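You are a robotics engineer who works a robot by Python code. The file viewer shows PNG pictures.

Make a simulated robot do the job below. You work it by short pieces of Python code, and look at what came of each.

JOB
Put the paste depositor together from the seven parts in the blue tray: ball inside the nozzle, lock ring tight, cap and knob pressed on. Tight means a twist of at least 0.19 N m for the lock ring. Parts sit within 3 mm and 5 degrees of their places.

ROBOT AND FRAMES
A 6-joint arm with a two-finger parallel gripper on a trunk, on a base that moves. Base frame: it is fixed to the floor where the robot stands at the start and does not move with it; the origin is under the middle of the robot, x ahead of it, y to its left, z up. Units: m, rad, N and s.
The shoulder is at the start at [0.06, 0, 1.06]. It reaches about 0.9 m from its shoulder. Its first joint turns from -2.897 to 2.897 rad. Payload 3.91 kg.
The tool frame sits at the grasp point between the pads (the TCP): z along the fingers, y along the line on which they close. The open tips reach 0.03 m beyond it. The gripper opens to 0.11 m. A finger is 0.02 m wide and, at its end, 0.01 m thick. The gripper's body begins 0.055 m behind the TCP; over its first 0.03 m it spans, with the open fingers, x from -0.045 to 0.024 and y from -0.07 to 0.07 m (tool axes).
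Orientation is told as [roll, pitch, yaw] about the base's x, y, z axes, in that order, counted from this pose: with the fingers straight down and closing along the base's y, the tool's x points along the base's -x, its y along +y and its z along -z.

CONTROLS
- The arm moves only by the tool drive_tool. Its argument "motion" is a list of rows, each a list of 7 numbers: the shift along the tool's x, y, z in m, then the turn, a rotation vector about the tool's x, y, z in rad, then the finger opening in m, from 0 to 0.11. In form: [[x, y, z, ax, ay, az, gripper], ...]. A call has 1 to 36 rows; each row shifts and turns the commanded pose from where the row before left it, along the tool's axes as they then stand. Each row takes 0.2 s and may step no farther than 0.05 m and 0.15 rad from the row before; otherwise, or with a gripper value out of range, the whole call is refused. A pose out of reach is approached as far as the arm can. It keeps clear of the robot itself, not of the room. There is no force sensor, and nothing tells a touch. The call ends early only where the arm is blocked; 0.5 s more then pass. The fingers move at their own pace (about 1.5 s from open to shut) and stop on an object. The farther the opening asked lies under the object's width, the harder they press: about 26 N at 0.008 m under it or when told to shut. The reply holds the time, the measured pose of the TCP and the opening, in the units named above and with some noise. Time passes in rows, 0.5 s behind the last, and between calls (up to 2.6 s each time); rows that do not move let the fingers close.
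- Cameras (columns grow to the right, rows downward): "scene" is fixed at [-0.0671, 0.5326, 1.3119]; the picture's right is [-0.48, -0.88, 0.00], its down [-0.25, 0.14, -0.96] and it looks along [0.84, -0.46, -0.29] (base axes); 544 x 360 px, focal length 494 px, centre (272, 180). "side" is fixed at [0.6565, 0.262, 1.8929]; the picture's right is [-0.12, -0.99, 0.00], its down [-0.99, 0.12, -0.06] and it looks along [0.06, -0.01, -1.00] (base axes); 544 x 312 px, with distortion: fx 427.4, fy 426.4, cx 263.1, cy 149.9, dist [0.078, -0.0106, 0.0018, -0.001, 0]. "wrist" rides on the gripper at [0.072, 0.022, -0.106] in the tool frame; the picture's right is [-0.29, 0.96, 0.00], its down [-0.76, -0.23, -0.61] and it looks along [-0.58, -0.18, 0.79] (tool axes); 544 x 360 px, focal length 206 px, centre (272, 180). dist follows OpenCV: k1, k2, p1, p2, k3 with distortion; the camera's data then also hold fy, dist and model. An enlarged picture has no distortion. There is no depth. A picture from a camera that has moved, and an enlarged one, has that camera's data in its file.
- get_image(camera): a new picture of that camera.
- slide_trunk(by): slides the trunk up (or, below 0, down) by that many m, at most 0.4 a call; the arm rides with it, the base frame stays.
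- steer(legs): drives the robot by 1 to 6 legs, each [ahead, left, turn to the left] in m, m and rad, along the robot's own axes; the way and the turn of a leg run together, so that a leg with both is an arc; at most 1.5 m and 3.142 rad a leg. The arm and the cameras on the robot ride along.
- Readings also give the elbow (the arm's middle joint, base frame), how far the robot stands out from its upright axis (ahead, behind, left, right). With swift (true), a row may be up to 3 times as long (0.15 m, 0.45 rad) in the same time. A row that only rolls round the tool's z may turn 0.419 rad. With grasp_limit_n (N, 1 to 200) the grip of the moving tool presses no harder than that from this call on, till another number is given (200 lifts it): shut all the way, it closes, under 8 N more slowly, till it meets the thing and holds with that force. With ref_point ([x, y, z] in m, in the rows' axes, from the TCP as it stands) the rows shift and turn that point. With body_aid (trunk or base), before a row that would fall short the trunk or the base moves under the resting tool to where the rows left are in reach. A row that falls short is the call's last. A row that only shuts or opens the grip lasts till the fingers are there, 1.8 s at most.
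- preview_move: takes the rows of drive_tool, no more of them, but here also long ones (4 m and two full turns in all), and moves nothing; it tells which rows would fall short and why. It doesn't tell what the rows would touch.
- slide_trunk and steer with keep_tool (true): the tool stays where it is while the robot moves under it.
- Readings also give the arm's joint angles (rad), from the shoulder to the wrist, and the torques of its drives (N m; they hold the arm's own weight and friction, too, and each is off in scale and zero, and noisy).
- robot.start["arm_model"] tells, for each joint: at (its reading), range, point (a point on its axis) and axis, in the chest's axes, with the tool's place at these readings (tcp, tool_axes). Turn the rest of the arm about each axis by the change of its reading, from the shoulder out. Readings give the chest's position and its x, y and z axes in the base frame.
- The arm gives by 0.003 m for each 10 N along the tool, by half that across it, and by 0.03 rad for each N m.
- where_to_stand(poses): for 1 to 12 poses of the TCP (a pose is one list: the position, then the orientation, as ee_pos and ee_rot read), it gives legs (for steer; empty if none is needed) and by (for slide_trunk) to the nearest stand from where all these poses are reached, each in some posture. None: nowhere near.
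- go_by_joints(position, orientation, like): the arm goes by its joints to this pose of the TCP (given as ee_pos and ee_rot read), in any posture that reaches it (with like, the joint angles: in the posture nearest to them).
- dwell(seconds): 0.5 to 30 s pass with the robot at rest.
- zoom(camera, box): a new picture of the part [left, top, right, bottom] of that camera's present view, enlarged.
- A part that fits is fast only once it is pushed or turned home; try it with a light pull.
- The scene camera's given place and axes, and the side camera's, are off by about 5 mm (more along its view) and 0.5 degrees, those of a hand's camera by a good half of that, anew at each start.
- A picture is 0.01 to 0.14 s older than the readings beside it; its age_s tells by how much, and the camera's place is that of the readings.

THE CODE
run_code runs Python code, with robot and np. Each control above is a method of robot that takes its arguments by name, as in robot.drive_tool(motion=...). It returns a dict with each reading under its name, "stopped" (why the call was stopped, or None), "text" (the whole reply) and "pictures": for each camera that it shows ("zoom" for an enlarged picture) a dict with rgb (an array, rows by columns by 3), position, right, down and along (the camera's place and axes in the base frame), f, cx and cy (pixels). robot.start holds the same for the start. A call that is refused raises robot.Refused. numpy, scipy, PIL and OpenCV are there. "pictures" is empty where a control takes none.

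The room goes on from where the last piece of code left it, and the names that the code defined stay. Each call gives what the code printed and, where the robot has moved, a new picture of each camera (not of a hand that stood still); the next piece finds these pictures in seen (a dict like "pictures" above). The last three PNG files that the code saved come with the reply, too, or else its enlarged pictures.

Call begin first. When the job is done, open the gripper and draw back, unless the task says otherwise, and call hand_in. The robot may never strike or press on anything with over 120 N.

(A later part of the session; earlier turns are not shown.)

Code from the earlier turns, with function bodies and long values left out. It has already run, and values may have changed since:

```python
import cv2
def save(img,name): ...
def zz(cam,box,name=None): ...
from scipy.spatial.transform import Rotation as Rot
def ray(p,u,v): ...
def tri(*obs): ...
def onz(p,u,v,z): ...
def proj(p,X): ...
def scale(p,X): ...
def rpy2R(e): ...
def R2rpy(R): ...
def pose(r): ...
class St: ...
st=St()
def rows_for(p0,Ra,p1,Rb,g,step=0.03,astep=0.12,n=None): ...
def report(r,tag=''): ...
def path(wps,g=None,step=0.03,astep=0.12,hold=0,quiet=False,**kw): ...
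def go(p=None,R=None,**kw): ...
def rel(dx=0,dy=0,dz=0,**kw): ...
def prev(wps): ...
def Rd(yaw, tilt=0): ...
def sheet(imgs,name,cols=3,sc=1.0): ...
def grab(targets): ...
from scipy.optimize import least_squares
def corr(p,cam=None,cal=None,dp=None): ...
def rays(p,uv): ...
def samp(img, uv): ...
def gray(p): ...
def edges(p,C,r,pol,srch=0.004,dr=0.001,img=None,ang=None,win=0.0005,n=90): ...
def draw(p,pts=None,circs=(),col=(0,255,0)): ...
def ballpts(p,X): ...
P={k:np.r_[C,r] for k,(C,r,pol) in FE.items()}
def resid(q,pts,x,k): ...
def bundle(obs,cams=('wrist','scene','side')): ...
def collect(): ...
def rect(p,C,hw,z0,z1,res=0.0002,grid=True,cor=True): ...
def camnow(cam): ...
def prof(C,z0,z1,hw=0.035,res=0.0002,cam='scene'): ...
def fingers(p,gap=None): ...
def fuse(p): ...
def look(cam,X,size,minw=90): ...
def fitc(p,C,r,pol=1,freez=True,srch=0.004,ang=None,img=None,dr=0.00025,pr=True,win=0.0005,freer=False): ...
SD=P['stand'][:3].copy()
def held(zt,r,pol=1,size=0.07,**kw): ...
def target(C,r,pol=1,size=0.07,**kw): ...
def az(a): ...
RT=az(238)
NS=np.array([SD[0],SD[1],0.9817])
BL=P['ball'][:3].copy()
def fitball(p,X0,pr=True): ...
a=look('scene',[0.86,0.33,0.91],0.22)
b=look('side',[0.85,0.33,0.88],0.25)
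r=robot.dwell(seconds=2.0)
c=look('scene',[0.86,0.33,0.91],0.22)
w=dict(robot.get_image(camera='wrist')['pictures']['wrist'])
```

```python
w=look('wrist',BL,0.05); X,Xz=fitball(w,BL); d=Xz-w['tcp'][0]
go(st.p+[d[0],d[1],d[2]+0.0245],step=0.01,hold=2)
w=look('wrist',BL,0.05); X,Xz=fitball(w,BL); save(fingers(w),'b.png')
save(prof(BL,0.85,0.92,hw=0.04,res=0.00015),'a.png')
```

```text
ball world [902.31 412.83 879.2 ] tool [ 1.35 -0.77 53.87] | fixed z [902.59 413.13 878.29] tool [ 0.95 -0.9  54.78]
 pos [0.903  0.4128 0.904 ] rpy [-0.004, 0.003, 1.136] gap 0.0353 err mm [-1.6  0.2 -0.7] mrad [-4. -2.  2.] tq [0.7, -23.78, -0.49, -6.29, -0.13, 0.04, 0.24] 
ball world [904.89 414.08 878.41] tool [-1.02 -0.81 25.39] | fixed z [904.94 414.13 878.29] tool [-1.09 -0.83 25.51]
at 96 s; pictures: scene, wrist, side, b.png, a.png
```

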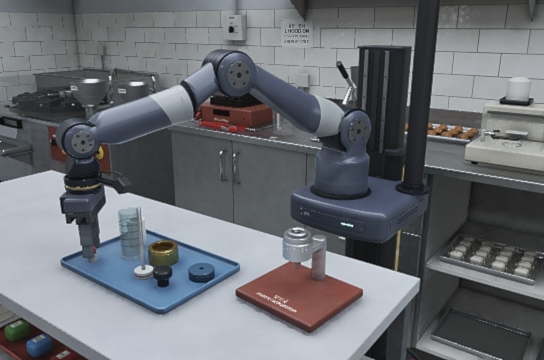

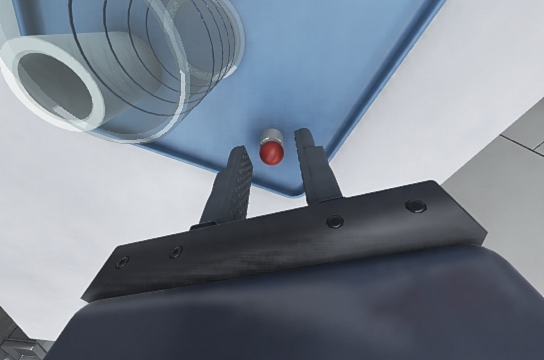

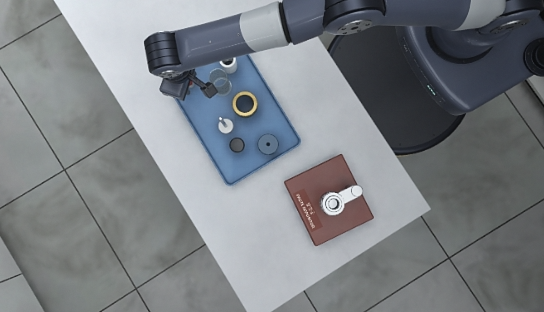

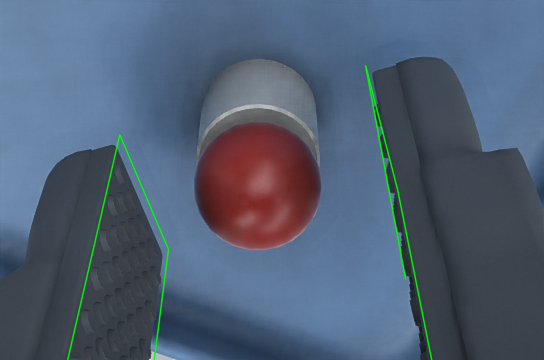

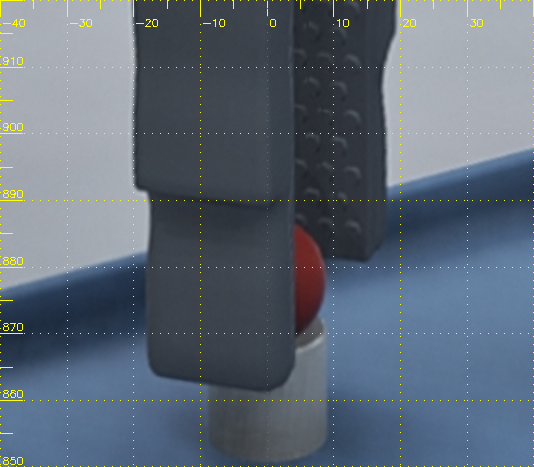

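```python
go(st.p+st.R@np.array([-0.0005,-0.0006,0.0003]),hold=1)
go(g=0.0,hold=3,grasp_limit_n=10)
w=look('wrist',BL,0.05); X,Xz=fitball(w,BL)
rel(dz=0.02,step=0.005,hold=1)
w=look('wrist',BL+[0,0,0.02],0.05); X,Xz=fitball(w,BL+[0,0,0.02]); save(w['rgb'],'b.png')
save(prof(BL,0.85,0.92,hw=0.04,res=0.00015),'a.png')
```

```text
pos [0.9033 0.4119 0.9039] rpy [-0.004, 0.003, 1.136] gap 0.0353 err mm [-2.  -0.9 -0.5] mrad [-4. -2.  2.] tq [0.8, -23.72, -0.58, -6.11, -0.06, -0.02, 0.2] 
 pos [0.9028 0.4116 0.9037] rpy [0.001, 0.005, 1.137] gap 0.017 err mm [-2.5 -1.2 -0.7] mrad [-4.  3.  3.] tq [0.8, -22.93, -0.66, -6.13, -0.12, 0.2, 0.25] 
ball world [904.34 413.63 876.48] tool [-1.5  -0.66 26.93] | fixed z [903.65 412.87 878.29] tool [-0.51 -0.36 25.12]
 pos [0.9034 0.4133 0.924 ] rpy [0.001, 0.005, 1.137] gap 0.017 err mm [-1.9  0.5 -0.4] mrad [-4.  3.  3.] tq [1.15, -22.72, -0.4, -6.5, -0.05, 0.16, 0.19] 
ball world [905.7  414.33 896.7 ] tool [-1.69 -0.76 27.29] | fixed z [905.1  413.67 898.29] tool [-0.83 -0.49 25.7 ]
at 100 s; pictures: scene, wrist, side, b.png, a.png
```

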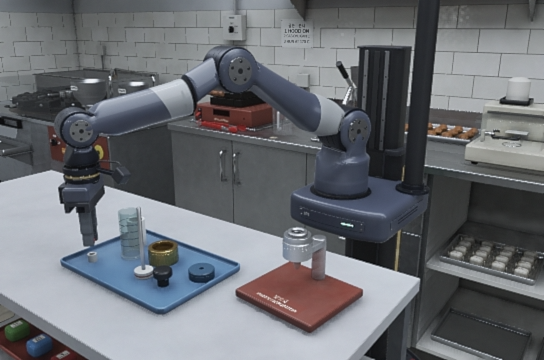

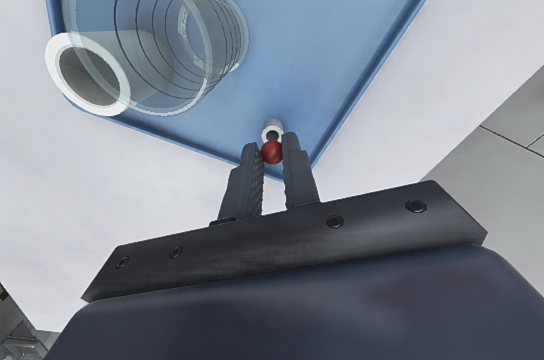

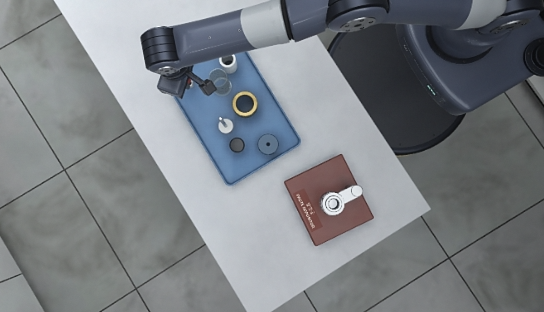

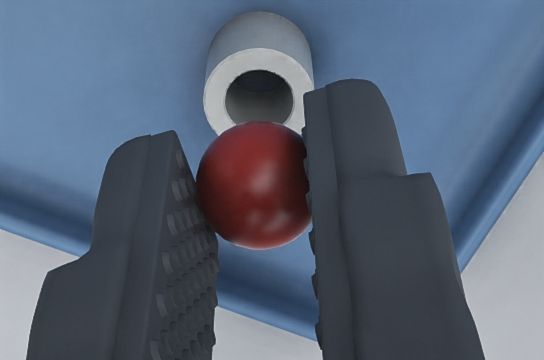

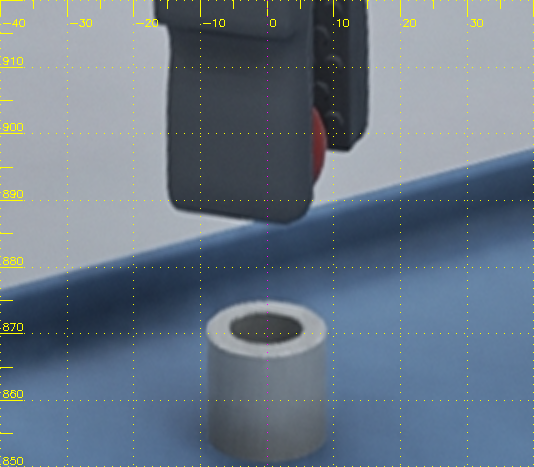

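```python
go([st.p[0],st.p[1],1.07],step=0.025,quiet=True)
go([NS[0],NS[1],1.07],Rd(148),quiet=True)
go([NS[0],NS[1],1.035],step=0.012,hold=2)
t_=target(NS,P['nozzle'][3]); w=look('wrist',st.p-[0,0,0.0255],0.06); t,R=w['tcp']; X,Xz=fitball(w,t+R@np.array([0,0,0.0255]))
d=t_-(Xz-t); print(d)
save(prof(SD,0.95,1.04,hw=0.04,res=0.00015),'a.png'); save(draw(w,st.wt['pts'][:0]),'b.png')
```

```text
pos [0.585  0.1225 1.0328] rpy [-0.003, 0.005, 2.589] gap 0.017 err mm [ 0.1 -0.9 -2.2] mrad [-0. -6.  6.] tq [0.77, -17.35, -0.5, -6.38, -0.11, 0.18, 0.24] 
wrist world [586.64 119.25 985.16] rel [  1.41  -3.39 -48.31] tool [ 2.77  2.25 48.32] r 12.1 score 6.4 29 rms 0.235
ball world [ 584.93  123.51 1007.57] tool [-0.83 -0.52 25.9 ] | fixed z [ 585.08  123.34 1007.97] tool [-0.61 -0.45 25.5 ]
[ 0.0016 -0.0041 -0.0228]
at 107 s; pictures: scene, wrist, side, a.png, b.png
```

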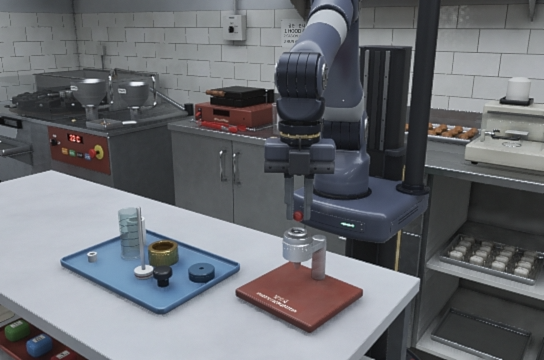

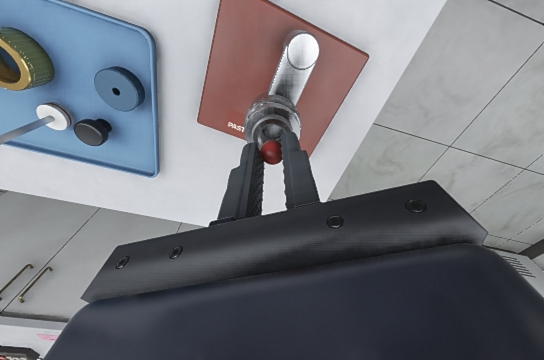

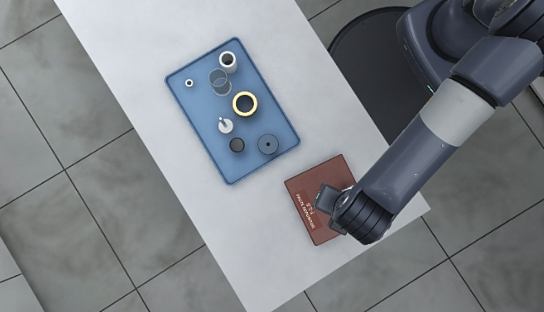

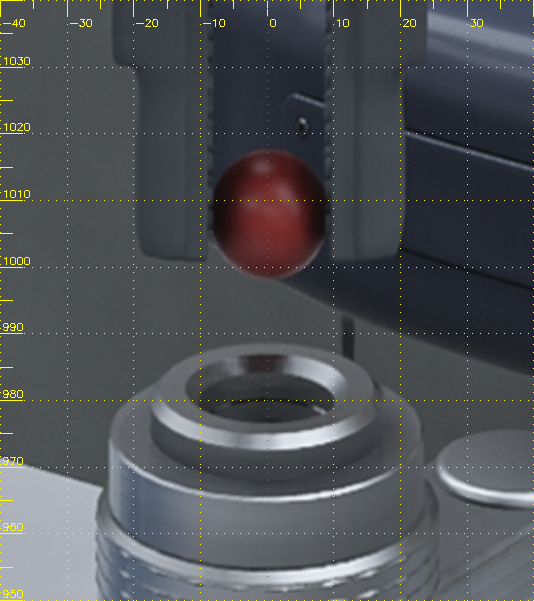

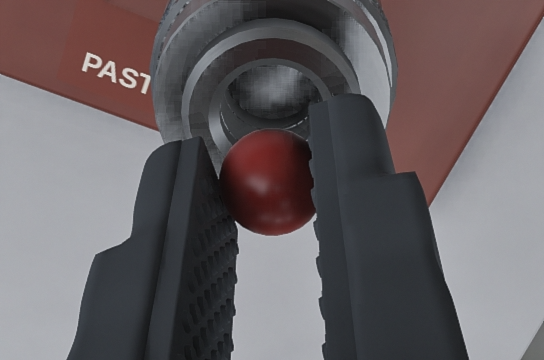

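```python
rel(dz=-0.021,step=0.006,hold=2)
a=prof(SD,0.95,1.02,hw=0.035,res=0.00015)
w=look('wrist',st.p-[0,0,0.0255],0.06); t,R=w['tcp']; X,Xz=fitball(w,t+R@np.array([0,0,0.0255]))
print(np.round((Xz-NS)*1000,1))
save(a,'a.png')
```

```text
pos [0.5852 0.1235 1.0134] rpy [-0.003, 0.005, 2.589] gap 0.017 err mm [ 0.3  0.1 -0.6] mrad [-0. -6.  6.] tq [0.7, -17.51, -0.38, -6.13, -0.16, 0.18, 0.28] 
ball world [585.46 124.03 988.04] tool [-0.52 -0.41 25.28] | fixed z [585.37 124.13 987.82] tool [-0.64 -0.45 25.5 ]
[0.5 0.7 6.1]
at 108 s; pictures: scene, wrist, side, a.png
```

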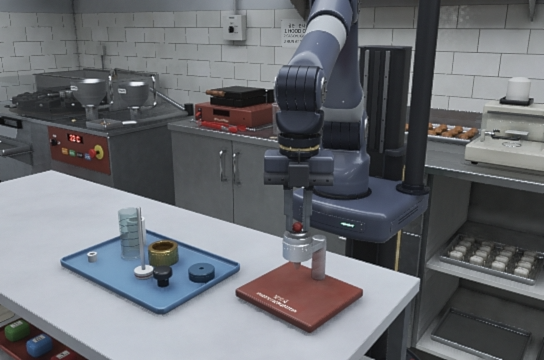

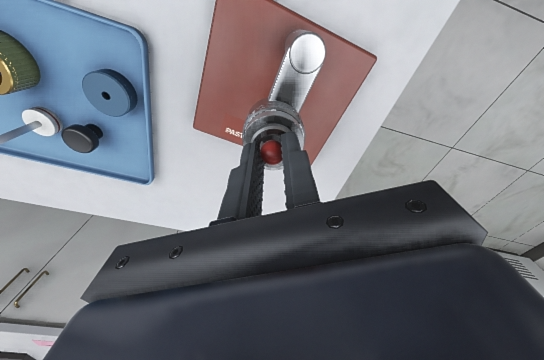

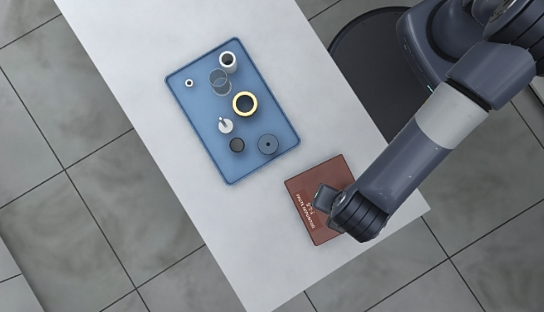

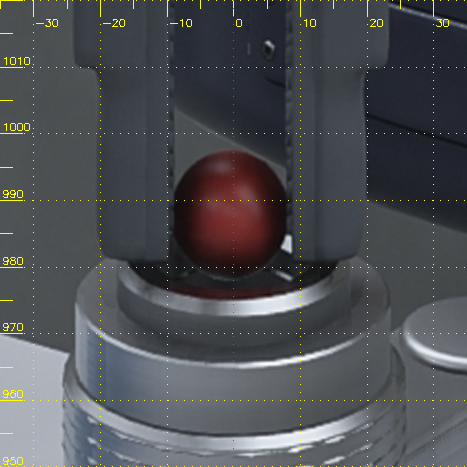

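```python
rel(dz=-0.001,hold=1,quiet=True)
go(g=0.024,hold=4)
rel(dz=0.04,step=0.015,g=0.024,quiet=True)
go(st.p+az(148)*0.06+[0,0,0.01],g=0.065,hold=3)
w=look('wrist',NS,0.06); save(w['rgb'],'a.png')
```

```text
pos [0.5857 0.1222 1.0114] rpy [-0.005, 0.002, 2.587] gap 0.0234 err mm [ 0.8 -1.2 -1.6] mrad [ 3. -4.  4.] tq [0.98, -17.08, -0.57, -5.94, -0.12, 0.09, 0.26] 
 pos [0.5338 0.1541 1.0624] rpy [-0.005, 0.002, 2.585] gap 0.0643 err mm [-0.2 -1.1 -0.6] mrad [ 3. -4.  2.] tq [1.03, -19.55, -0.57, -6.1, -0.1, 0.0, 0.23]
at 113 s; pictures: scene, wrist, side, a.png
```

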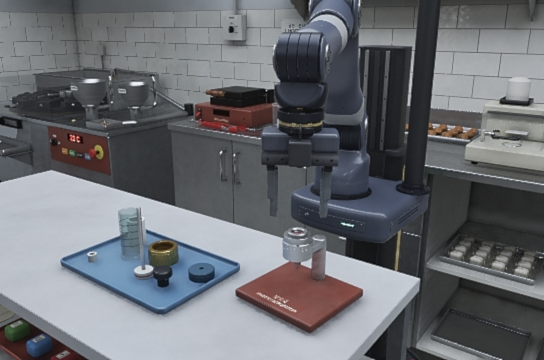

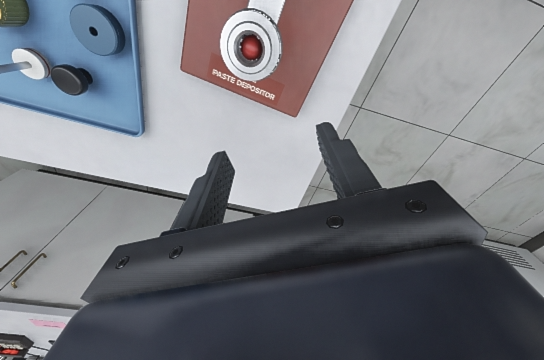

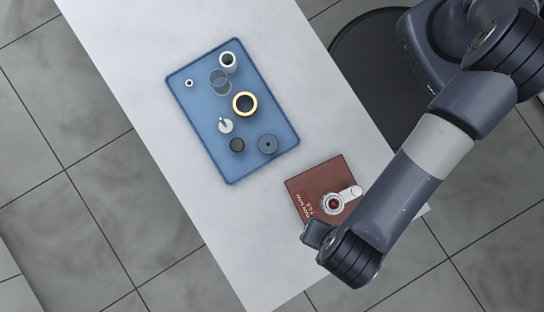

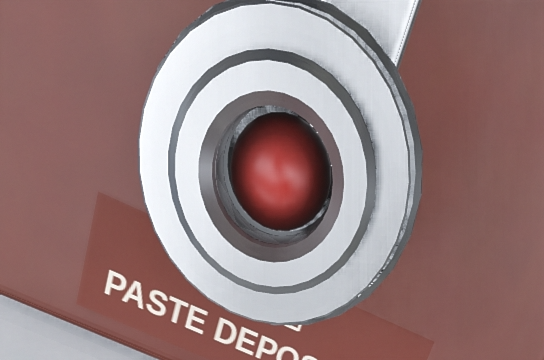

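```python
X=fitc(w,NS,P['nozzle'][3]); fitball(w,NS-[0,0,0.025])
BG=np.array([0.893,0.336,0.9546])
b=look('side',BG-[0,0,0.04],0.12); a=look('scene',BG-[0,0,0.04],0.14)
Xs=fitc(b,BG,0.0195,pol=0,freez=False,srch=0.012,dr=0.0015,freer=True)
for k in ('ring','cap'):
    fitc(look('side',P[k][:3],0.08),P[k],P[k][3],freez=False); print('was',P[k]*1000)
cs=[(Xs,0.021),(Xs-[0,0,0.1],0.0235)]
sheet([draw(corr(a),None,cs),draw(corr(b),None,cs)],'a.png',sc=1.5)
```

```text
wrist world [585.21 123.3  982.04] rel [ 51.38 -31.13 -80.55] tool [59.83 -0.26 80.73] r 12.1 score 25.0 90 rms 0.029
ball world [584.92 123.43 968.04] tool [59.48 -0.15 94.73] | fixed z [585.12 124.82 956.7 ] tool [ 58.88  -1.38 106.08]
side world [888.39 337.49 954.6 ] rel [ 354.59  183.39 -107.8 ] tool [ 203.97 -342.49  109.92] r 20.15 score 25.0 90 rms 0.07
side world [835.78 286.92 887.68] rel [ 301.98  132.82 -174.72] tool [ 185.88 -271.43  176.45] r 21.69 score 25.0 84 rms 0.072
was [835.6296 286.9327 887.6783  21.6905]
side world [735.1  243.46 872.43] rel [ 201.3    89.36 -189.97] tool [ 123.33 -181.26  191.13] r 4.68 score 25.0 78 rms 0.094
was [735.0191 243.5039 872.4301   4.6759]
at 113 s; pictures: a.png
```

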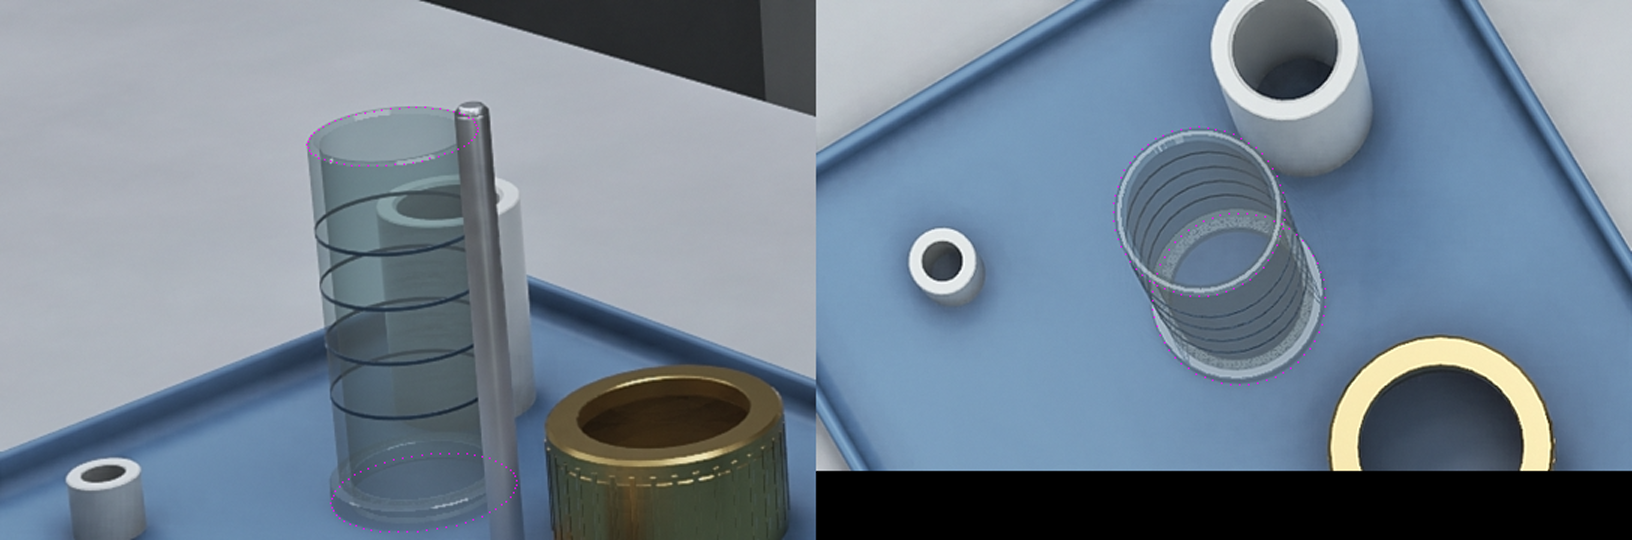

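```python
BG=Xs.copy()
go([st.p[0],st.p[1],1.08],quiet=True)
go([BG[0],BG[1],1.07],Rd(115),g=0.065,quiet=True)
go([BG[0],BG[1],1.0],step=0.02,hold=2)
w=look('wrist',BG-[0,0,0.03],0.09)
X=fitc(w,BG,0.0203,pol=0,freez=False,srch=0.004,dr=0.001,freer=True)
save(cv2.resize(draw(corr(w),w['pts'],[(X,0.021),(X-[0,0,0.1],0.0235)]),None,fx=2,fy=2),'a.png')
```

```text
pos [0.888  0.3384 0.9995] rpy [0.004, 0.003, 2.011] gap 0.0643 err mm [-0.4  0.9 -0.5] mrad [-4.  2.  4.] tq [1.05, -20.2, -0.69, -6.1, -0.09, -0.02, 0.19] 
wrist world [888.21 337.5  954.6 ] rel [  0.12  -0.48 -45.  ] tool [ 0.35 -0.05 45.  ] r 21.0 score 13.2 79 rms 0.159
at 118 s; pictures: scene, wrist, side, a.png
```

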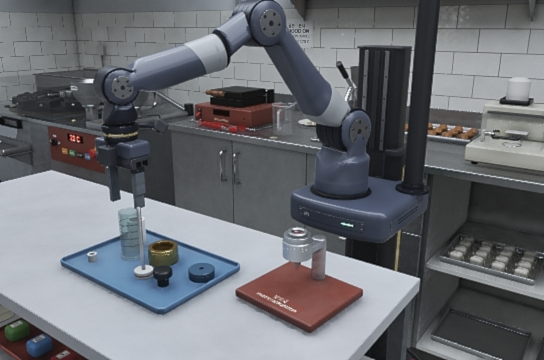

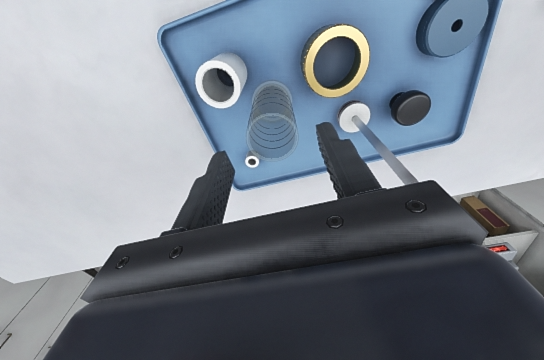

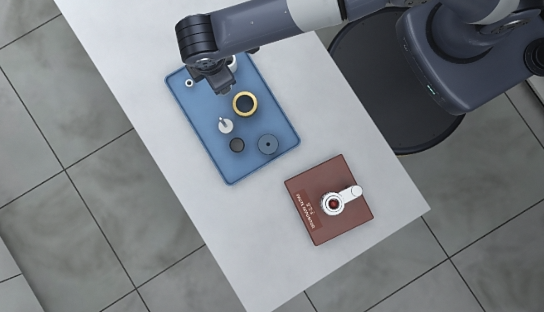

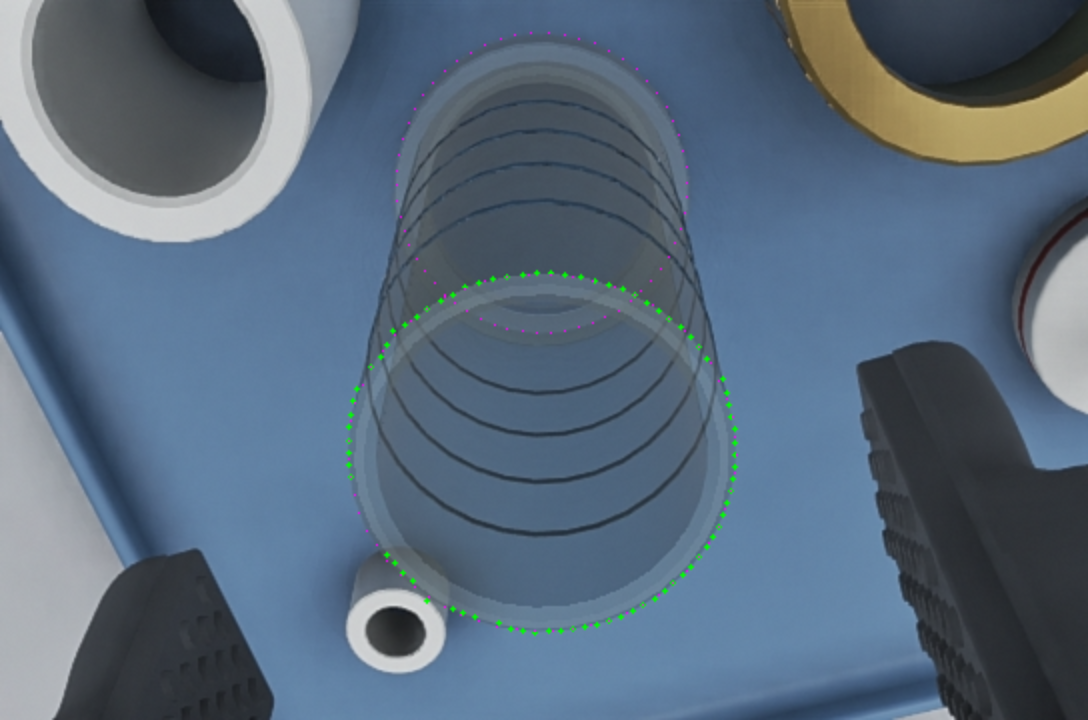

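```python
rel(dz=-0.045,step=0.012,hold=2)
t_=target(BG,0.021,pol=0,freez=False)
if np.hypot(*t_[:2])<0.002:
    go(g=0.0,hold=3,grasp_limit_n=15)
    t_=target(BG,0.021,pol=0,freez=False)
    rel(dz=0.02,step=0.005,quiet=True)
    go([st.p[0],st.p[1],1.13],step=0.025,hold=2)
    h=held(0.0,0.021,pol=0,freez=False)
```

```text
pos [0.8876 0.3374 0.954 ] rpy [0.004, 0.001, 2.011] gap 0.0643 err mm [-0.8 -0.1 -1. ] mrad [-3.  3.  4.] tq [0.98, -20.68, -0.5, -5.68, -0.09, 0.13, 0.23] 
wrist world [888.18 337.14 954.6 ] rel [ 0.56 -0.37  0.88] tool [ 0.57 -0.35 -0.88] r 21.0 score 12.8 58 rms 0.201
 pos [0.888  0.3376 0.9539] rpy [-0.001, 0.004, 2.011] gap 0.041 err mm [-0.4  0.1 -1.1] mrad [-3. -3.  4.] tq [0.97, -20.36, -0.73, -6.12, -0.1, 0.07, 0.22] 
wrist world [888.34 336.5  954.6 ] rel [ 0.29 -0.79  0.6 ] tool [ 0.84  0.08 -0.6 ] r 21.0 score 15.4 59 rms 0.223
 pos [0.8874 0.3373 1.1272] rpy [-0.001, 0.004, 2.011] gap 0.041 err mm [-1.  -0.2 -2.8] mrad [-3. -3.  4.] tq [0.61, -19.25, -0.53, -6.95, -0.18, 0.01, 0.27] 
wrist world [ 887.78  337.13 1127.46] rel [ 0.36 -0.56  0.  ] tool [ 0.65 -0.08  0.  ] r 21.0 score 18.1 76 rms 0.235
at 125 s; pictures: scene, wrist, side, 215_zoom.png, 217_zoom.png, 220_zoom.png
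```

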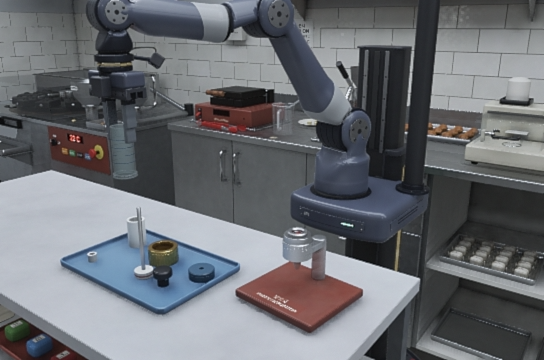

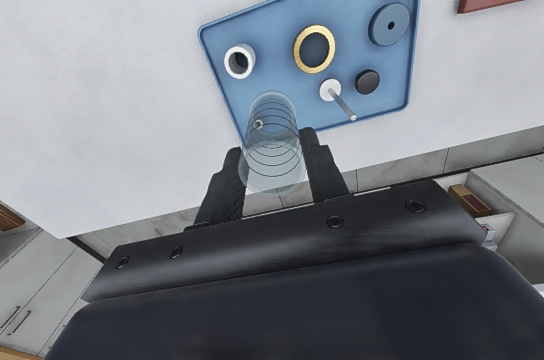

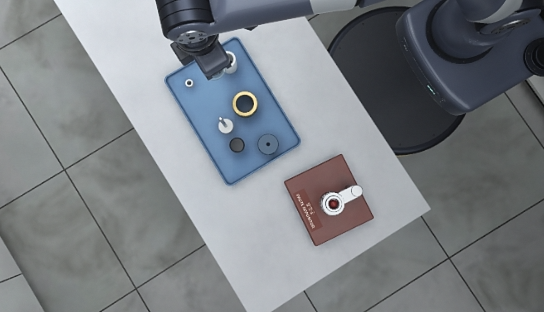

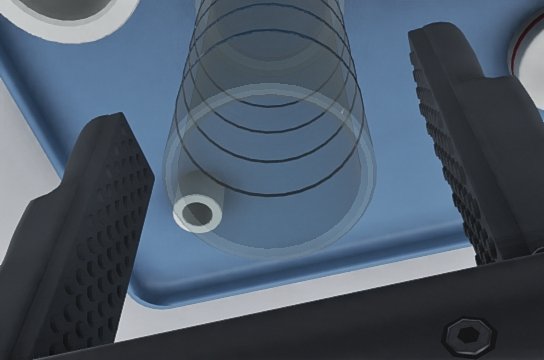

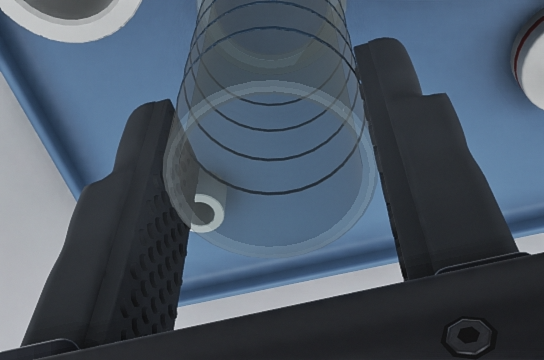

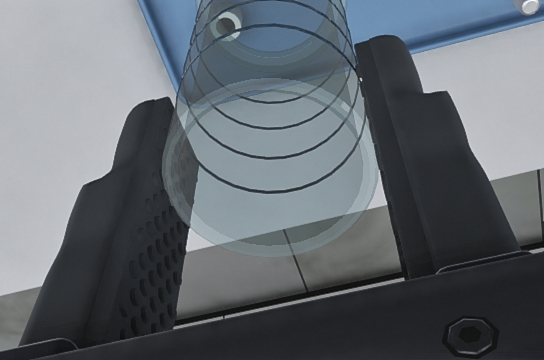

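```python
go([NS[0],NS[1],1.13],Rd(58),quiet=True)
go([NS[0]+0.0003,NS[1]+0.0008,1.09],step=0.012,hold=2)
a=prof(SD,0.94,1.10,hw=0.04,res=0.0002); save(a,'a.png')
w=look('wrist',NS,0.065); t,R=w['tcp']; Bb=t+R@np.array([0.0008,0,0.0995])
print(Bb-NS)
save(cv2.resize(draw(corr(w),None,[(Bb,0.0235),(NS-[0,0,0.006],0.0235),(SD-[0,0,0.03],0.0254)]),None,fx=2,fy=2),'b.png')
```

```text
pos [0.5867 0.1252 1.0874] rpy [-0.002, -0.002, 1.019] gap 0.041 err mm [ 1.5  1.  -2.6] mrad [ 1. -3.  7.] tq [1.2, -16.52, -0.39, -6.94, -0.07, 0.04, 0.22] 
[0.0017 0.0011 0.0067]
at 130 s; pictures: scene, wrist, side, a.png, b.png
```

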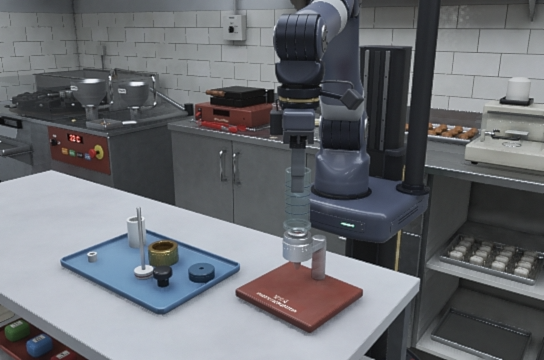

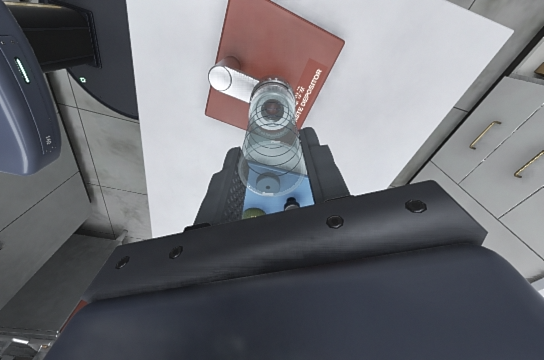

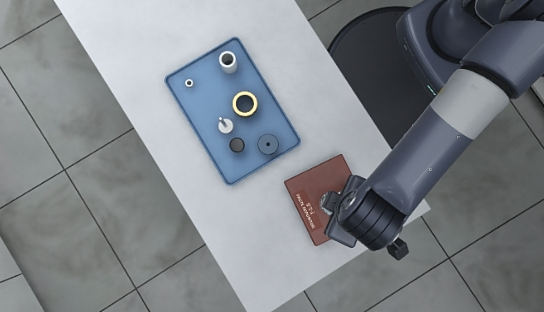

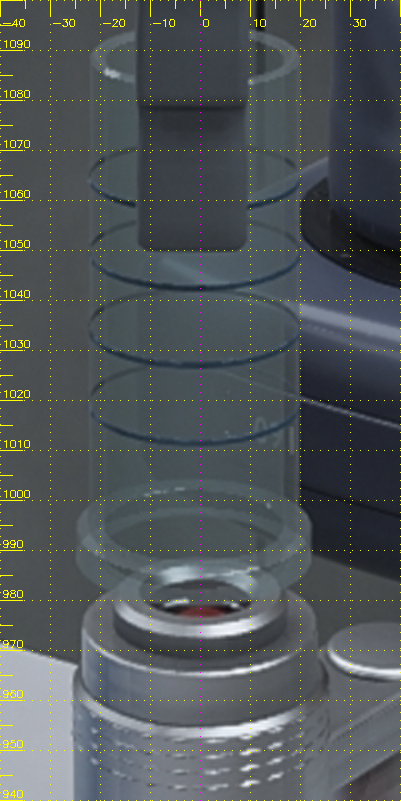

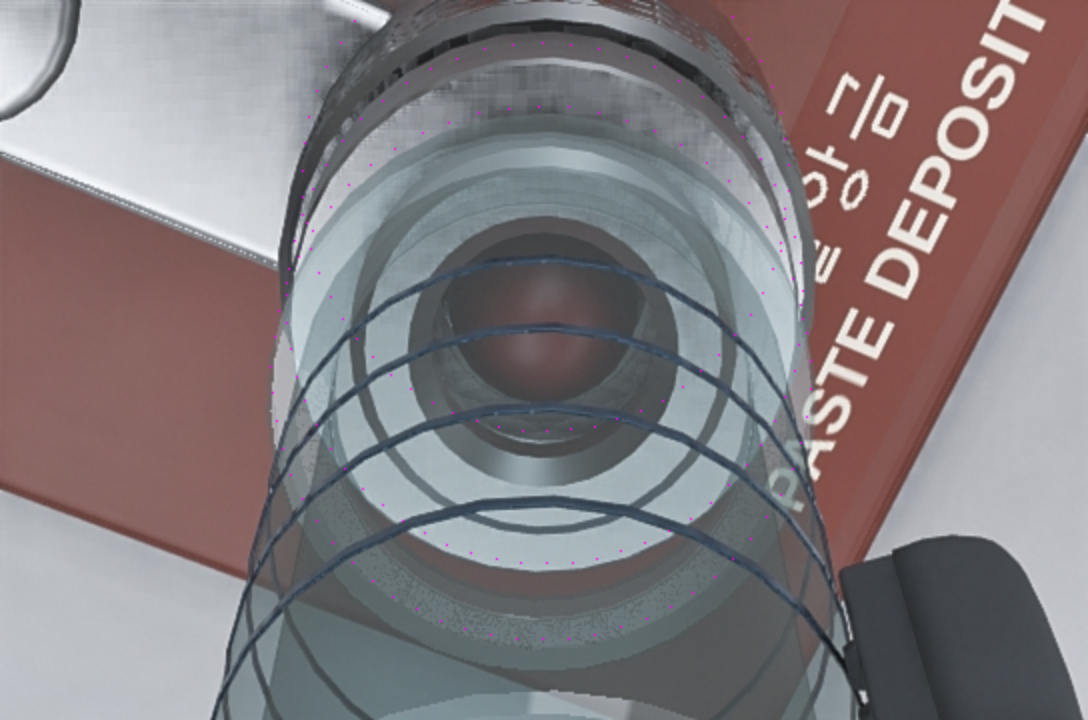

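```python
go(st.p+RT*0.0008+[0,0,-0.006],step=0.003,hold=2)
a=prof(SD,0.95,1.02,hw=0.035,res=0.00012); save(a,'a.png')
w=look('wrist',NS,0.065); save(w['rgb'],'b.png')
```

```text
pos [0.586  0.1231 1.082 ] rpy [-0.002, -0.002, 1.019] gap 0.041 err mm [ 1.2 -0.4 -2. ] mrad [ 1. -3.  7.] tq [1.02, -17.11, -0.48, -6.48, -0.08, 0.03, 0.2]
at 131 s; pictures: scene, wrist, side, a.png, b.png
```

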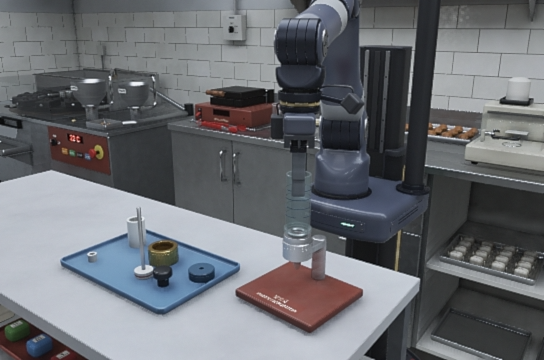

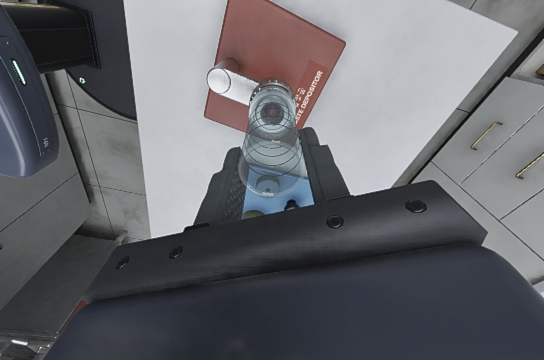

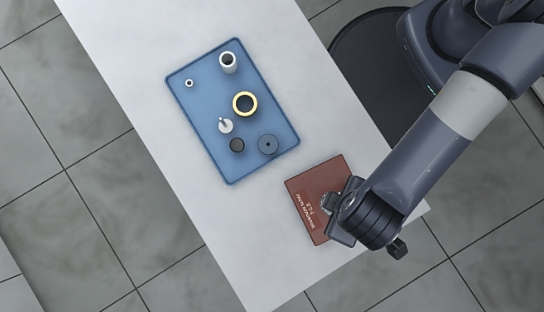

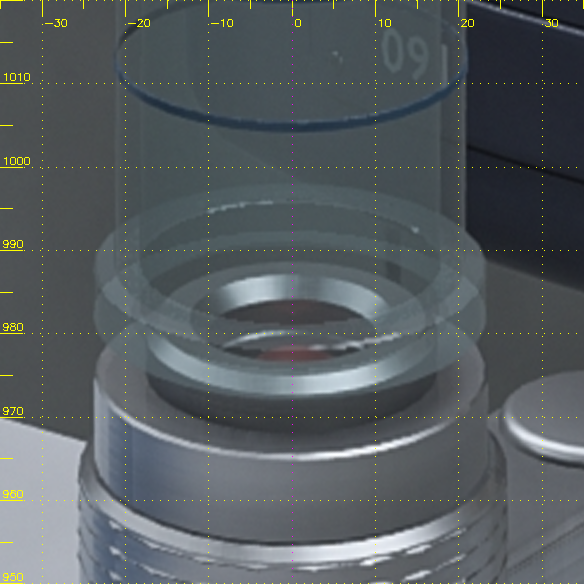

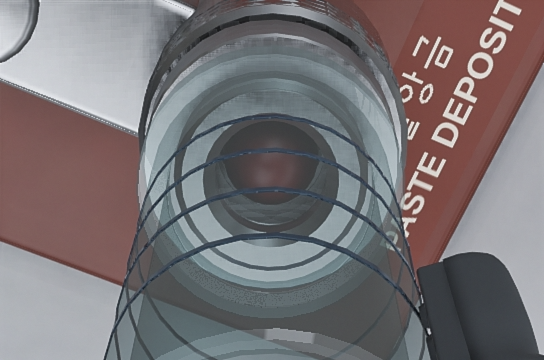

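```python
rel(dz=-0.004,step=0.002,hold=1)
rel(dz=-0.004,step=0.002,hold=2)
a=prof(SD,0.95,1.02,hw=0.035,res=0.00012); save(a,'a.png')
```

```text
pos [0.5858 0.123  1.0791] rpy [-0.002, -0.002, 1.019] gap 0.041 err mm [ 1.  -0.5 -0.9] mrad [ 1. -3.  7.] tq [1.04, -17.04, -0.47, -6.49, -0.08, 0.08, 0.24] 
 pos [0.5843 0.1235 1.0762] rpy [-0.002, -0.002, 1.019] gap 0.041 err mm [-0.5 -0.   0.2] mrad [ 1. -3.  7.] tq [0.49, -15.81, -0.61, -6.11, -0.03, -0.01, 0.25]
at 133 s; pictures: scene, wrist, side, a.png
```

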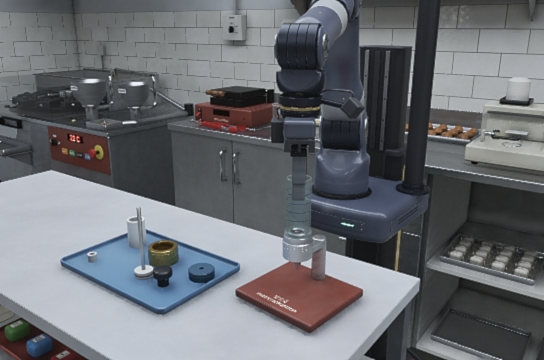

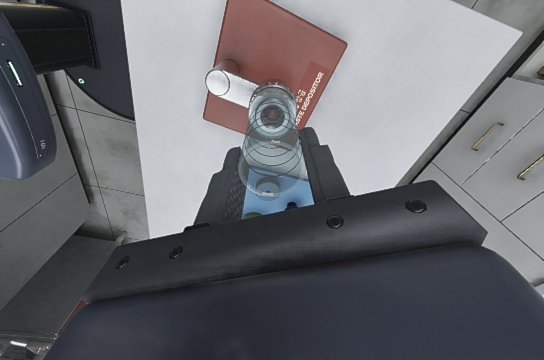

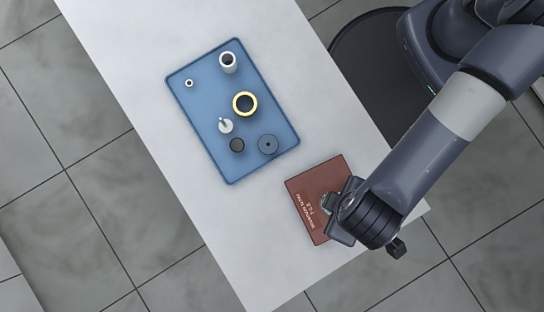

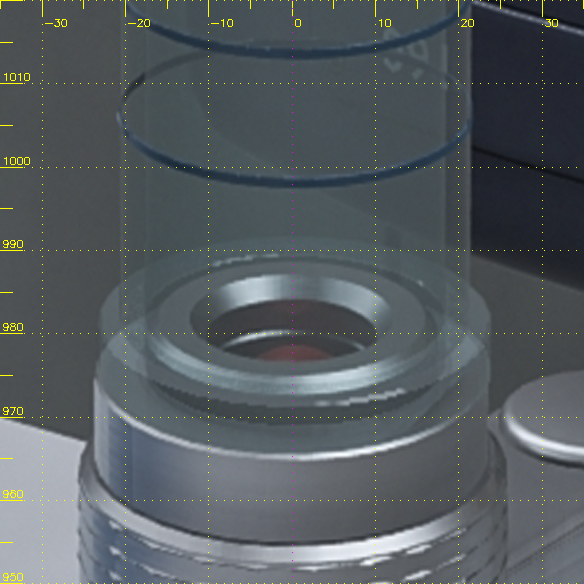

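```python
go(st.p-RT*0.0003,hold=1,quiet=True)
go(g=0.065,hold=1)
rel(dz=0.06,step=0.015,hold=2)
BT=np.array([SD[0],SD[1],1.0757])
t_=target(BT,0.021,pol=0,freez=False)
a=prof(SD,0.90,1.10,hw=0.04,res=0.00025); save(a,'a.png')
print(st.r['text'])
```

```text
pos [0.5852 0.1236 1.0754] rpy [-0.004, -0.002, 1.019] gap 0.0654 err mm [ 0.3 -0.2 -0.6] mrad [-0. -4.  7.] tq [0.87, -16.78, -0.74, -6.62, -0.07, 0.08, 0.26] 
 pos [0.5868 0.1239 1.1346] rpy [-0.004, -0.002, 1.019] gap 0.0654 err mm [ 1.9  0.1 -1.4] mrad [-0. -4.  7.] tq [0.46, -15.86, -0.58, -6.44, -0.11, -0.04, 0.27] 
wrist world [ 585.48  123.14 1075.7 ] rel [ -0.84  -1.24 -59.29] tool [ 1.65  0.28 59.28] r 21.0 score 19.8 80 rms 0.255
t: 135.8
ee_pos: [0.5868, 0.1239, 1.1346]
ee_rot: [-0.004, -0.002, 1.019]
finger_gap: 0.0654
joint angles: [-0.367, 0.586, 0.0, 1.012, -0.003, 1.545, 1.342]
joint torques: [0.46, -15.86, -0.58, -6.44, -0.11, -0.04, 0.27]
elbow: [0.8258, -0.1134, 1.3808]
joints allow a turn about the tool's z of: [1.571, -4.363]
trunk travel left (down, up): [-0.5, 0.09]
robot x, y, heading: [0.9716, -0.2928, 1.988]
stands out: [0.598, 0.296, 0.296, 0.296]
chest position: [0.9737, -0.292, 1.0596]
chest axes: [[-0.4106, 0.9118, -0.0008], [-0.9118, -0.4106, -0.0009], [-0.0011, 0.0004, 1.0]]
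at 136 s; pictures: scene, wrist, side, a.png
```

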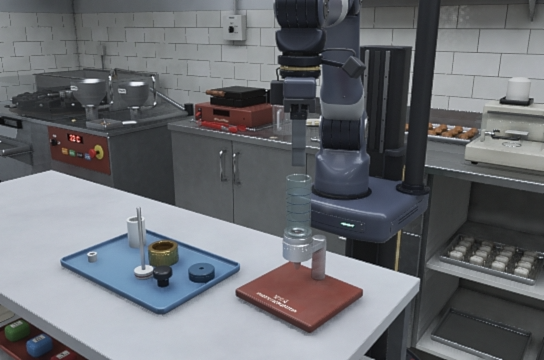

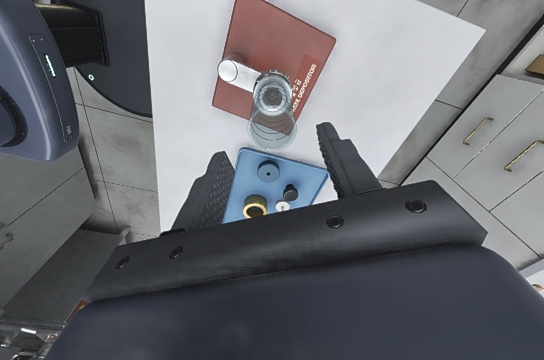

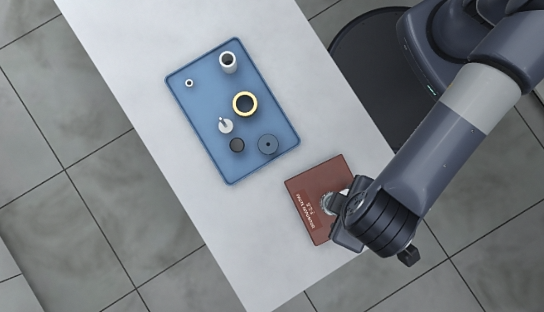

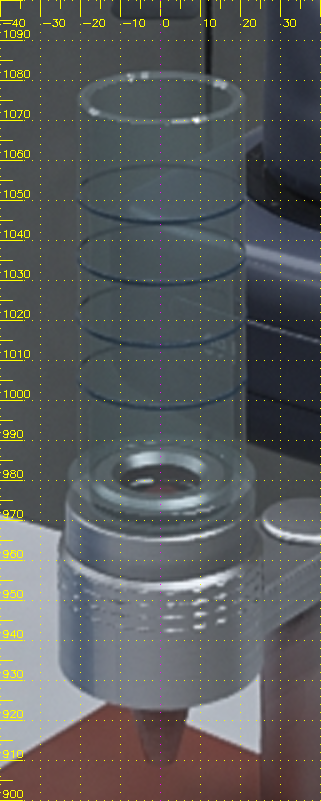

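```python
AM=robot.start['arm_model']; q0=np.array(AM['at']); AX=np.array(AM['axis']); PT=np.array(AM['point']); RG=np.array(AM['range'])
JI=[0,1,3,4,5,6]
def chest():
    return np.array([0.9722,-0.2922,st.r['chest position'][2]]),np.array(st.r['chest axes']).T
def fk(q,full=False):
    R=np.eye(3);t=np.zeros(3);ax=[];pt=[]
    for j in JI:
        a=AX[j]/np.linalg.norm(AX[j]); ax.append(R@a); pt.append(R@PT[j]+t)
        Q=Rot.from_rotvec(a*(q[j]-q0[j])).as_matrix(); t=R@(PT[j]-Q@PT[j])+t; R=R@Q
    c,Cr=chest(); p=c+Cr@(R@np.array(AM['tcp'])+t); Rt=Cr@R@np.array(AM['tool_axes']).T
    if full: return p,Rt,np.array(ax)@Cr.T,c+np.array(pt)@Cr.T
    return p,Rt
def ik(p,R,qi):
    def f(x):
        q=np.zeros(7);q[JI]=x; a,b=fk(q); return np.r_[a-p,0.3*Rot.from_matrix(b@R.T).as_rotvec()]
    s=least_squares(f,np.array(qi)[JI]); q=np.zeros(7);q[JI]=s.x
    return q,np.linalg.norm(s.fun)<1e-3 and np.all((q>=RG[:,0]-1e-9)&(q<=RG[:,1]+1e-9))
qn=np.array(st.r['joint angles']); print(fk(qn)[0],st.r['ee_pos'],R2rpy(fk(qn)[1]))
def RA(phi,t=45): return Rd(phi,-t)
def RB(phi,t=52): return Rd(phi+180,t)
def gp(C,R,zc=0.02): return np.array(C)-R@np.array([0,0,zc])
RGc=np.array([P['ring'][0],P['ring'][1],0.874])
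for nm,Rf,phis in (('A',RA,range(170,321,20)),('A',RA,range(100,-51,-20)),('B',RB,range(236,417,20))):
    for cn,C in (('stand lo',[SD[0],SD[1],0.972]),('stand hi',[SD[0],SD[1],1.11]),('tray',RGc)):
        q=qn.copy(); q[6]=np.radians(136-list(phis)[0]+(0 if nm=='A' else 180))
        print(nm,cn)
        for ph in phis:
            R=Rf(ph); q,ok=ik(gp(C,R),R,q); print('  ',ph,np.round(np.degrees(q[JI])).astype(int),ok)
```

```text
[0.5856 0.1228 1.1351] [0.5868, 0.1239, 1.1346] [-0.0027 -0.0025  1.019 ]
A stand lo
   170 [-29  68  34 -21 119 -30] False
   190 [-33  62  46 -30 107 -42] True
   210 [-36  55  59 -37  93 -52] True
   230 [-39  48  73 -45  77 -60] True
   250 [-39  41  86 -54  61 -66] True
   270 [-37  35  97 -64  44 -72] True
   290 [-31  30 105 -77  25 -78] True
   310 [ -23   28  108 -103    5  -72] True
A stand hi
   170 [-29  63  18 -28 137 -41] False
   190 [-33  55  34 -35 122 -53] False
   210 [-36  46  49 -39 107 -63] True
   230 [-39  38  64 -44  91 -73] True
   250 [-39  30  76 -47  74 -83] True
   270 [-37  22  87 -48  56 -96] True
   290 [ -31   16   95  -42   38 -117] True
   310 [ -23   13   99  -13   24 -163] True
A tray
   170 [ -2  69  48 -35  92 -46] True
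   190 [ -4  63  63 -44  77 -52] True
   210 [ -5  56  77 -54  61 -57] True
   230 [ -4  51  89 -69  45 -58] True
   250 [  0  47  99 -93  29 -52] True
   270 [   7   45  104 -137   18  -29] True
   290 [  15   45  105 -209   16   21] False
   310 [  23   47  100 -260   27   49] False
A stand lo
   100 [-13  68  34  22 119  31] False
   80 [ -9  61  46  30 106  43] True
   60 [-5 55 59 38 92 52] True
   40 [-3 47 73 45 77 60] True
   20 [-3 41 86 54 61 66] True
   0 [-5 35 97 64 43 72] True
   -20 [-11  30 105  77  25  78] True
   -40 [-19  28 109 104   5  71] True
A stand hi
   100 [-13  63  18  28 137  41] False
   80 [ -9  55  34  35 122  53] False
   60 [ -5  46  49  40 107  64] True
   40 [-3 38 64 44 90 73] True
   20 [-3 29 77 47 74 83] True
   0 [-5 22 87 48 56 97] True
   -20 [-11  16  95  42  37 118] True
   -40 [-19  13  99  12  24 164] True
A tray
   100 [ 13  89   6   2 130   2] False
   80 [ 17  85  14  14 123  20] False
   60 [ 21  79  29  24 111  34] True
   40 [25 71 44 33 97 44] True
   20 [28 65 59 41 81 51] True
   0 [29 58 73 51 65 56] True
   -20 [29 53 86 64 49 58] True
   -40 [26 48 96 85 34 55] True
B stand lo
   236 [-41  48  77 -53  76 123] True
   256 [-41  41  90 -65  59 120] True
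   276 [-38  35 102 -81  41 121] True
   296 [ -31   30  110 -110   24  131] True
   316 [ -21   29  113 -184   14  183] False
   336 [ -11   31  110 -253   25  231] False
   356 [  -4   35  101 -280   43  239] False
   376 [  -1   41   89 -296   60  240] False
   396 [  -1   48   76 -307   77  237] False
   416 [  -3   56   60 -316   94  232] False
B stand hi
   236 [-41  37  69 -51  87 108] True
   256 [-41  28  83 -56  69 100] True
   276 [-38  20  94 -60  49  90] True
   296 [-31  14 101 -56  27  71] True
   316 [-21  12 104   5  12  -5] True
   336 [-11  14 101  57  29 -74] True
   356 [ -4  21  93  59  51 -91] True
   376 [  -1   29   82   56   71 -101] True
   396 [  -1   38   68   51   89 -109] True
   416 [  -3   47   52   46  106 -115] True
B tray
   236 [ -5  52  94 -86  45 135] True
   256 [   0   49  103 -118   33  148] True
   276 [   9   47  108 -164   28  172] False
   296 [  19   47  107 -215   29  198] False
   316 [  26   50  100 -256   37  218] False
   336 [  30   54   89 -283   51  228] False
   356 [  31   60   75 -301   66  231] False
   376 [  30   66   59 -312   83  229] False
   396 [  27   74   42 -321  100  225] False
   416 [  23   83   23 -330  117  218] False
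at 136 s; pictures: none, as the robot has not moved
```

```python
go([st.p[0],st.p[1],1.16],quiet=True)
go([0.76,0.20,1.14],Rd(130),g=0.08,quiet=True)
path([([0.80,0.24,1.12],Rd(190)),([0.82,0.25,1.10],Rd(250))],astep=0.14)
R=RA(250)
prev([(gp(RGc+[0,0,0.15],R),R),(gp(RGc,R),R)])
path([(gp(RGc+[0,0,0.17],R),R),(gp(RGc+[0,0,0.05],R),R)],step=0.02,astep=0.1,hold=2)
print(st.r['joint angles'])
RP=P['ring'][:3].copy()
t_=target(RP,P['ring'][3],size=0.09); save(draw(st.wt,st.wt['pts']),'b.png')
save(prof(RP,0.84,1.10,hw=0.15,res=0.0005),'a.png')
```

```text
pos [0.8201 0.2506 1.0992] rpy [0.004, 0.002, -1.917] gap 0.0801 err mm [ 0.1  0.6 -0.8] mrad [ 1. -4.  3.] tq [1.57, -15.39, -0.51, -6.83, -0.03, 0.04, 0.18] 
every row is in reach
 pos [0.8313 0.2755 0.9384] rpy [0.003, 0.786, -1.914] gap 0.0801 err mm [0.5 1.9 0.3] mrad [-0. -2.  4.] tq [1.03, -15.79, -0.39, -3.98, -0.47, 0.35, 0.19] 
[0.005, 0.707, 0.0, 1.723, -1.417, 0.52, -1.154]
wrist world [835.88 285.94 888.25] rel [  3.75  10.75 -49.81] tool [-27.24  -0.24  43.23] r 21.69 score 25.0 90 rms 0.056
at 146 s; pictures: scene, wrist, side, b.png, a.png
```

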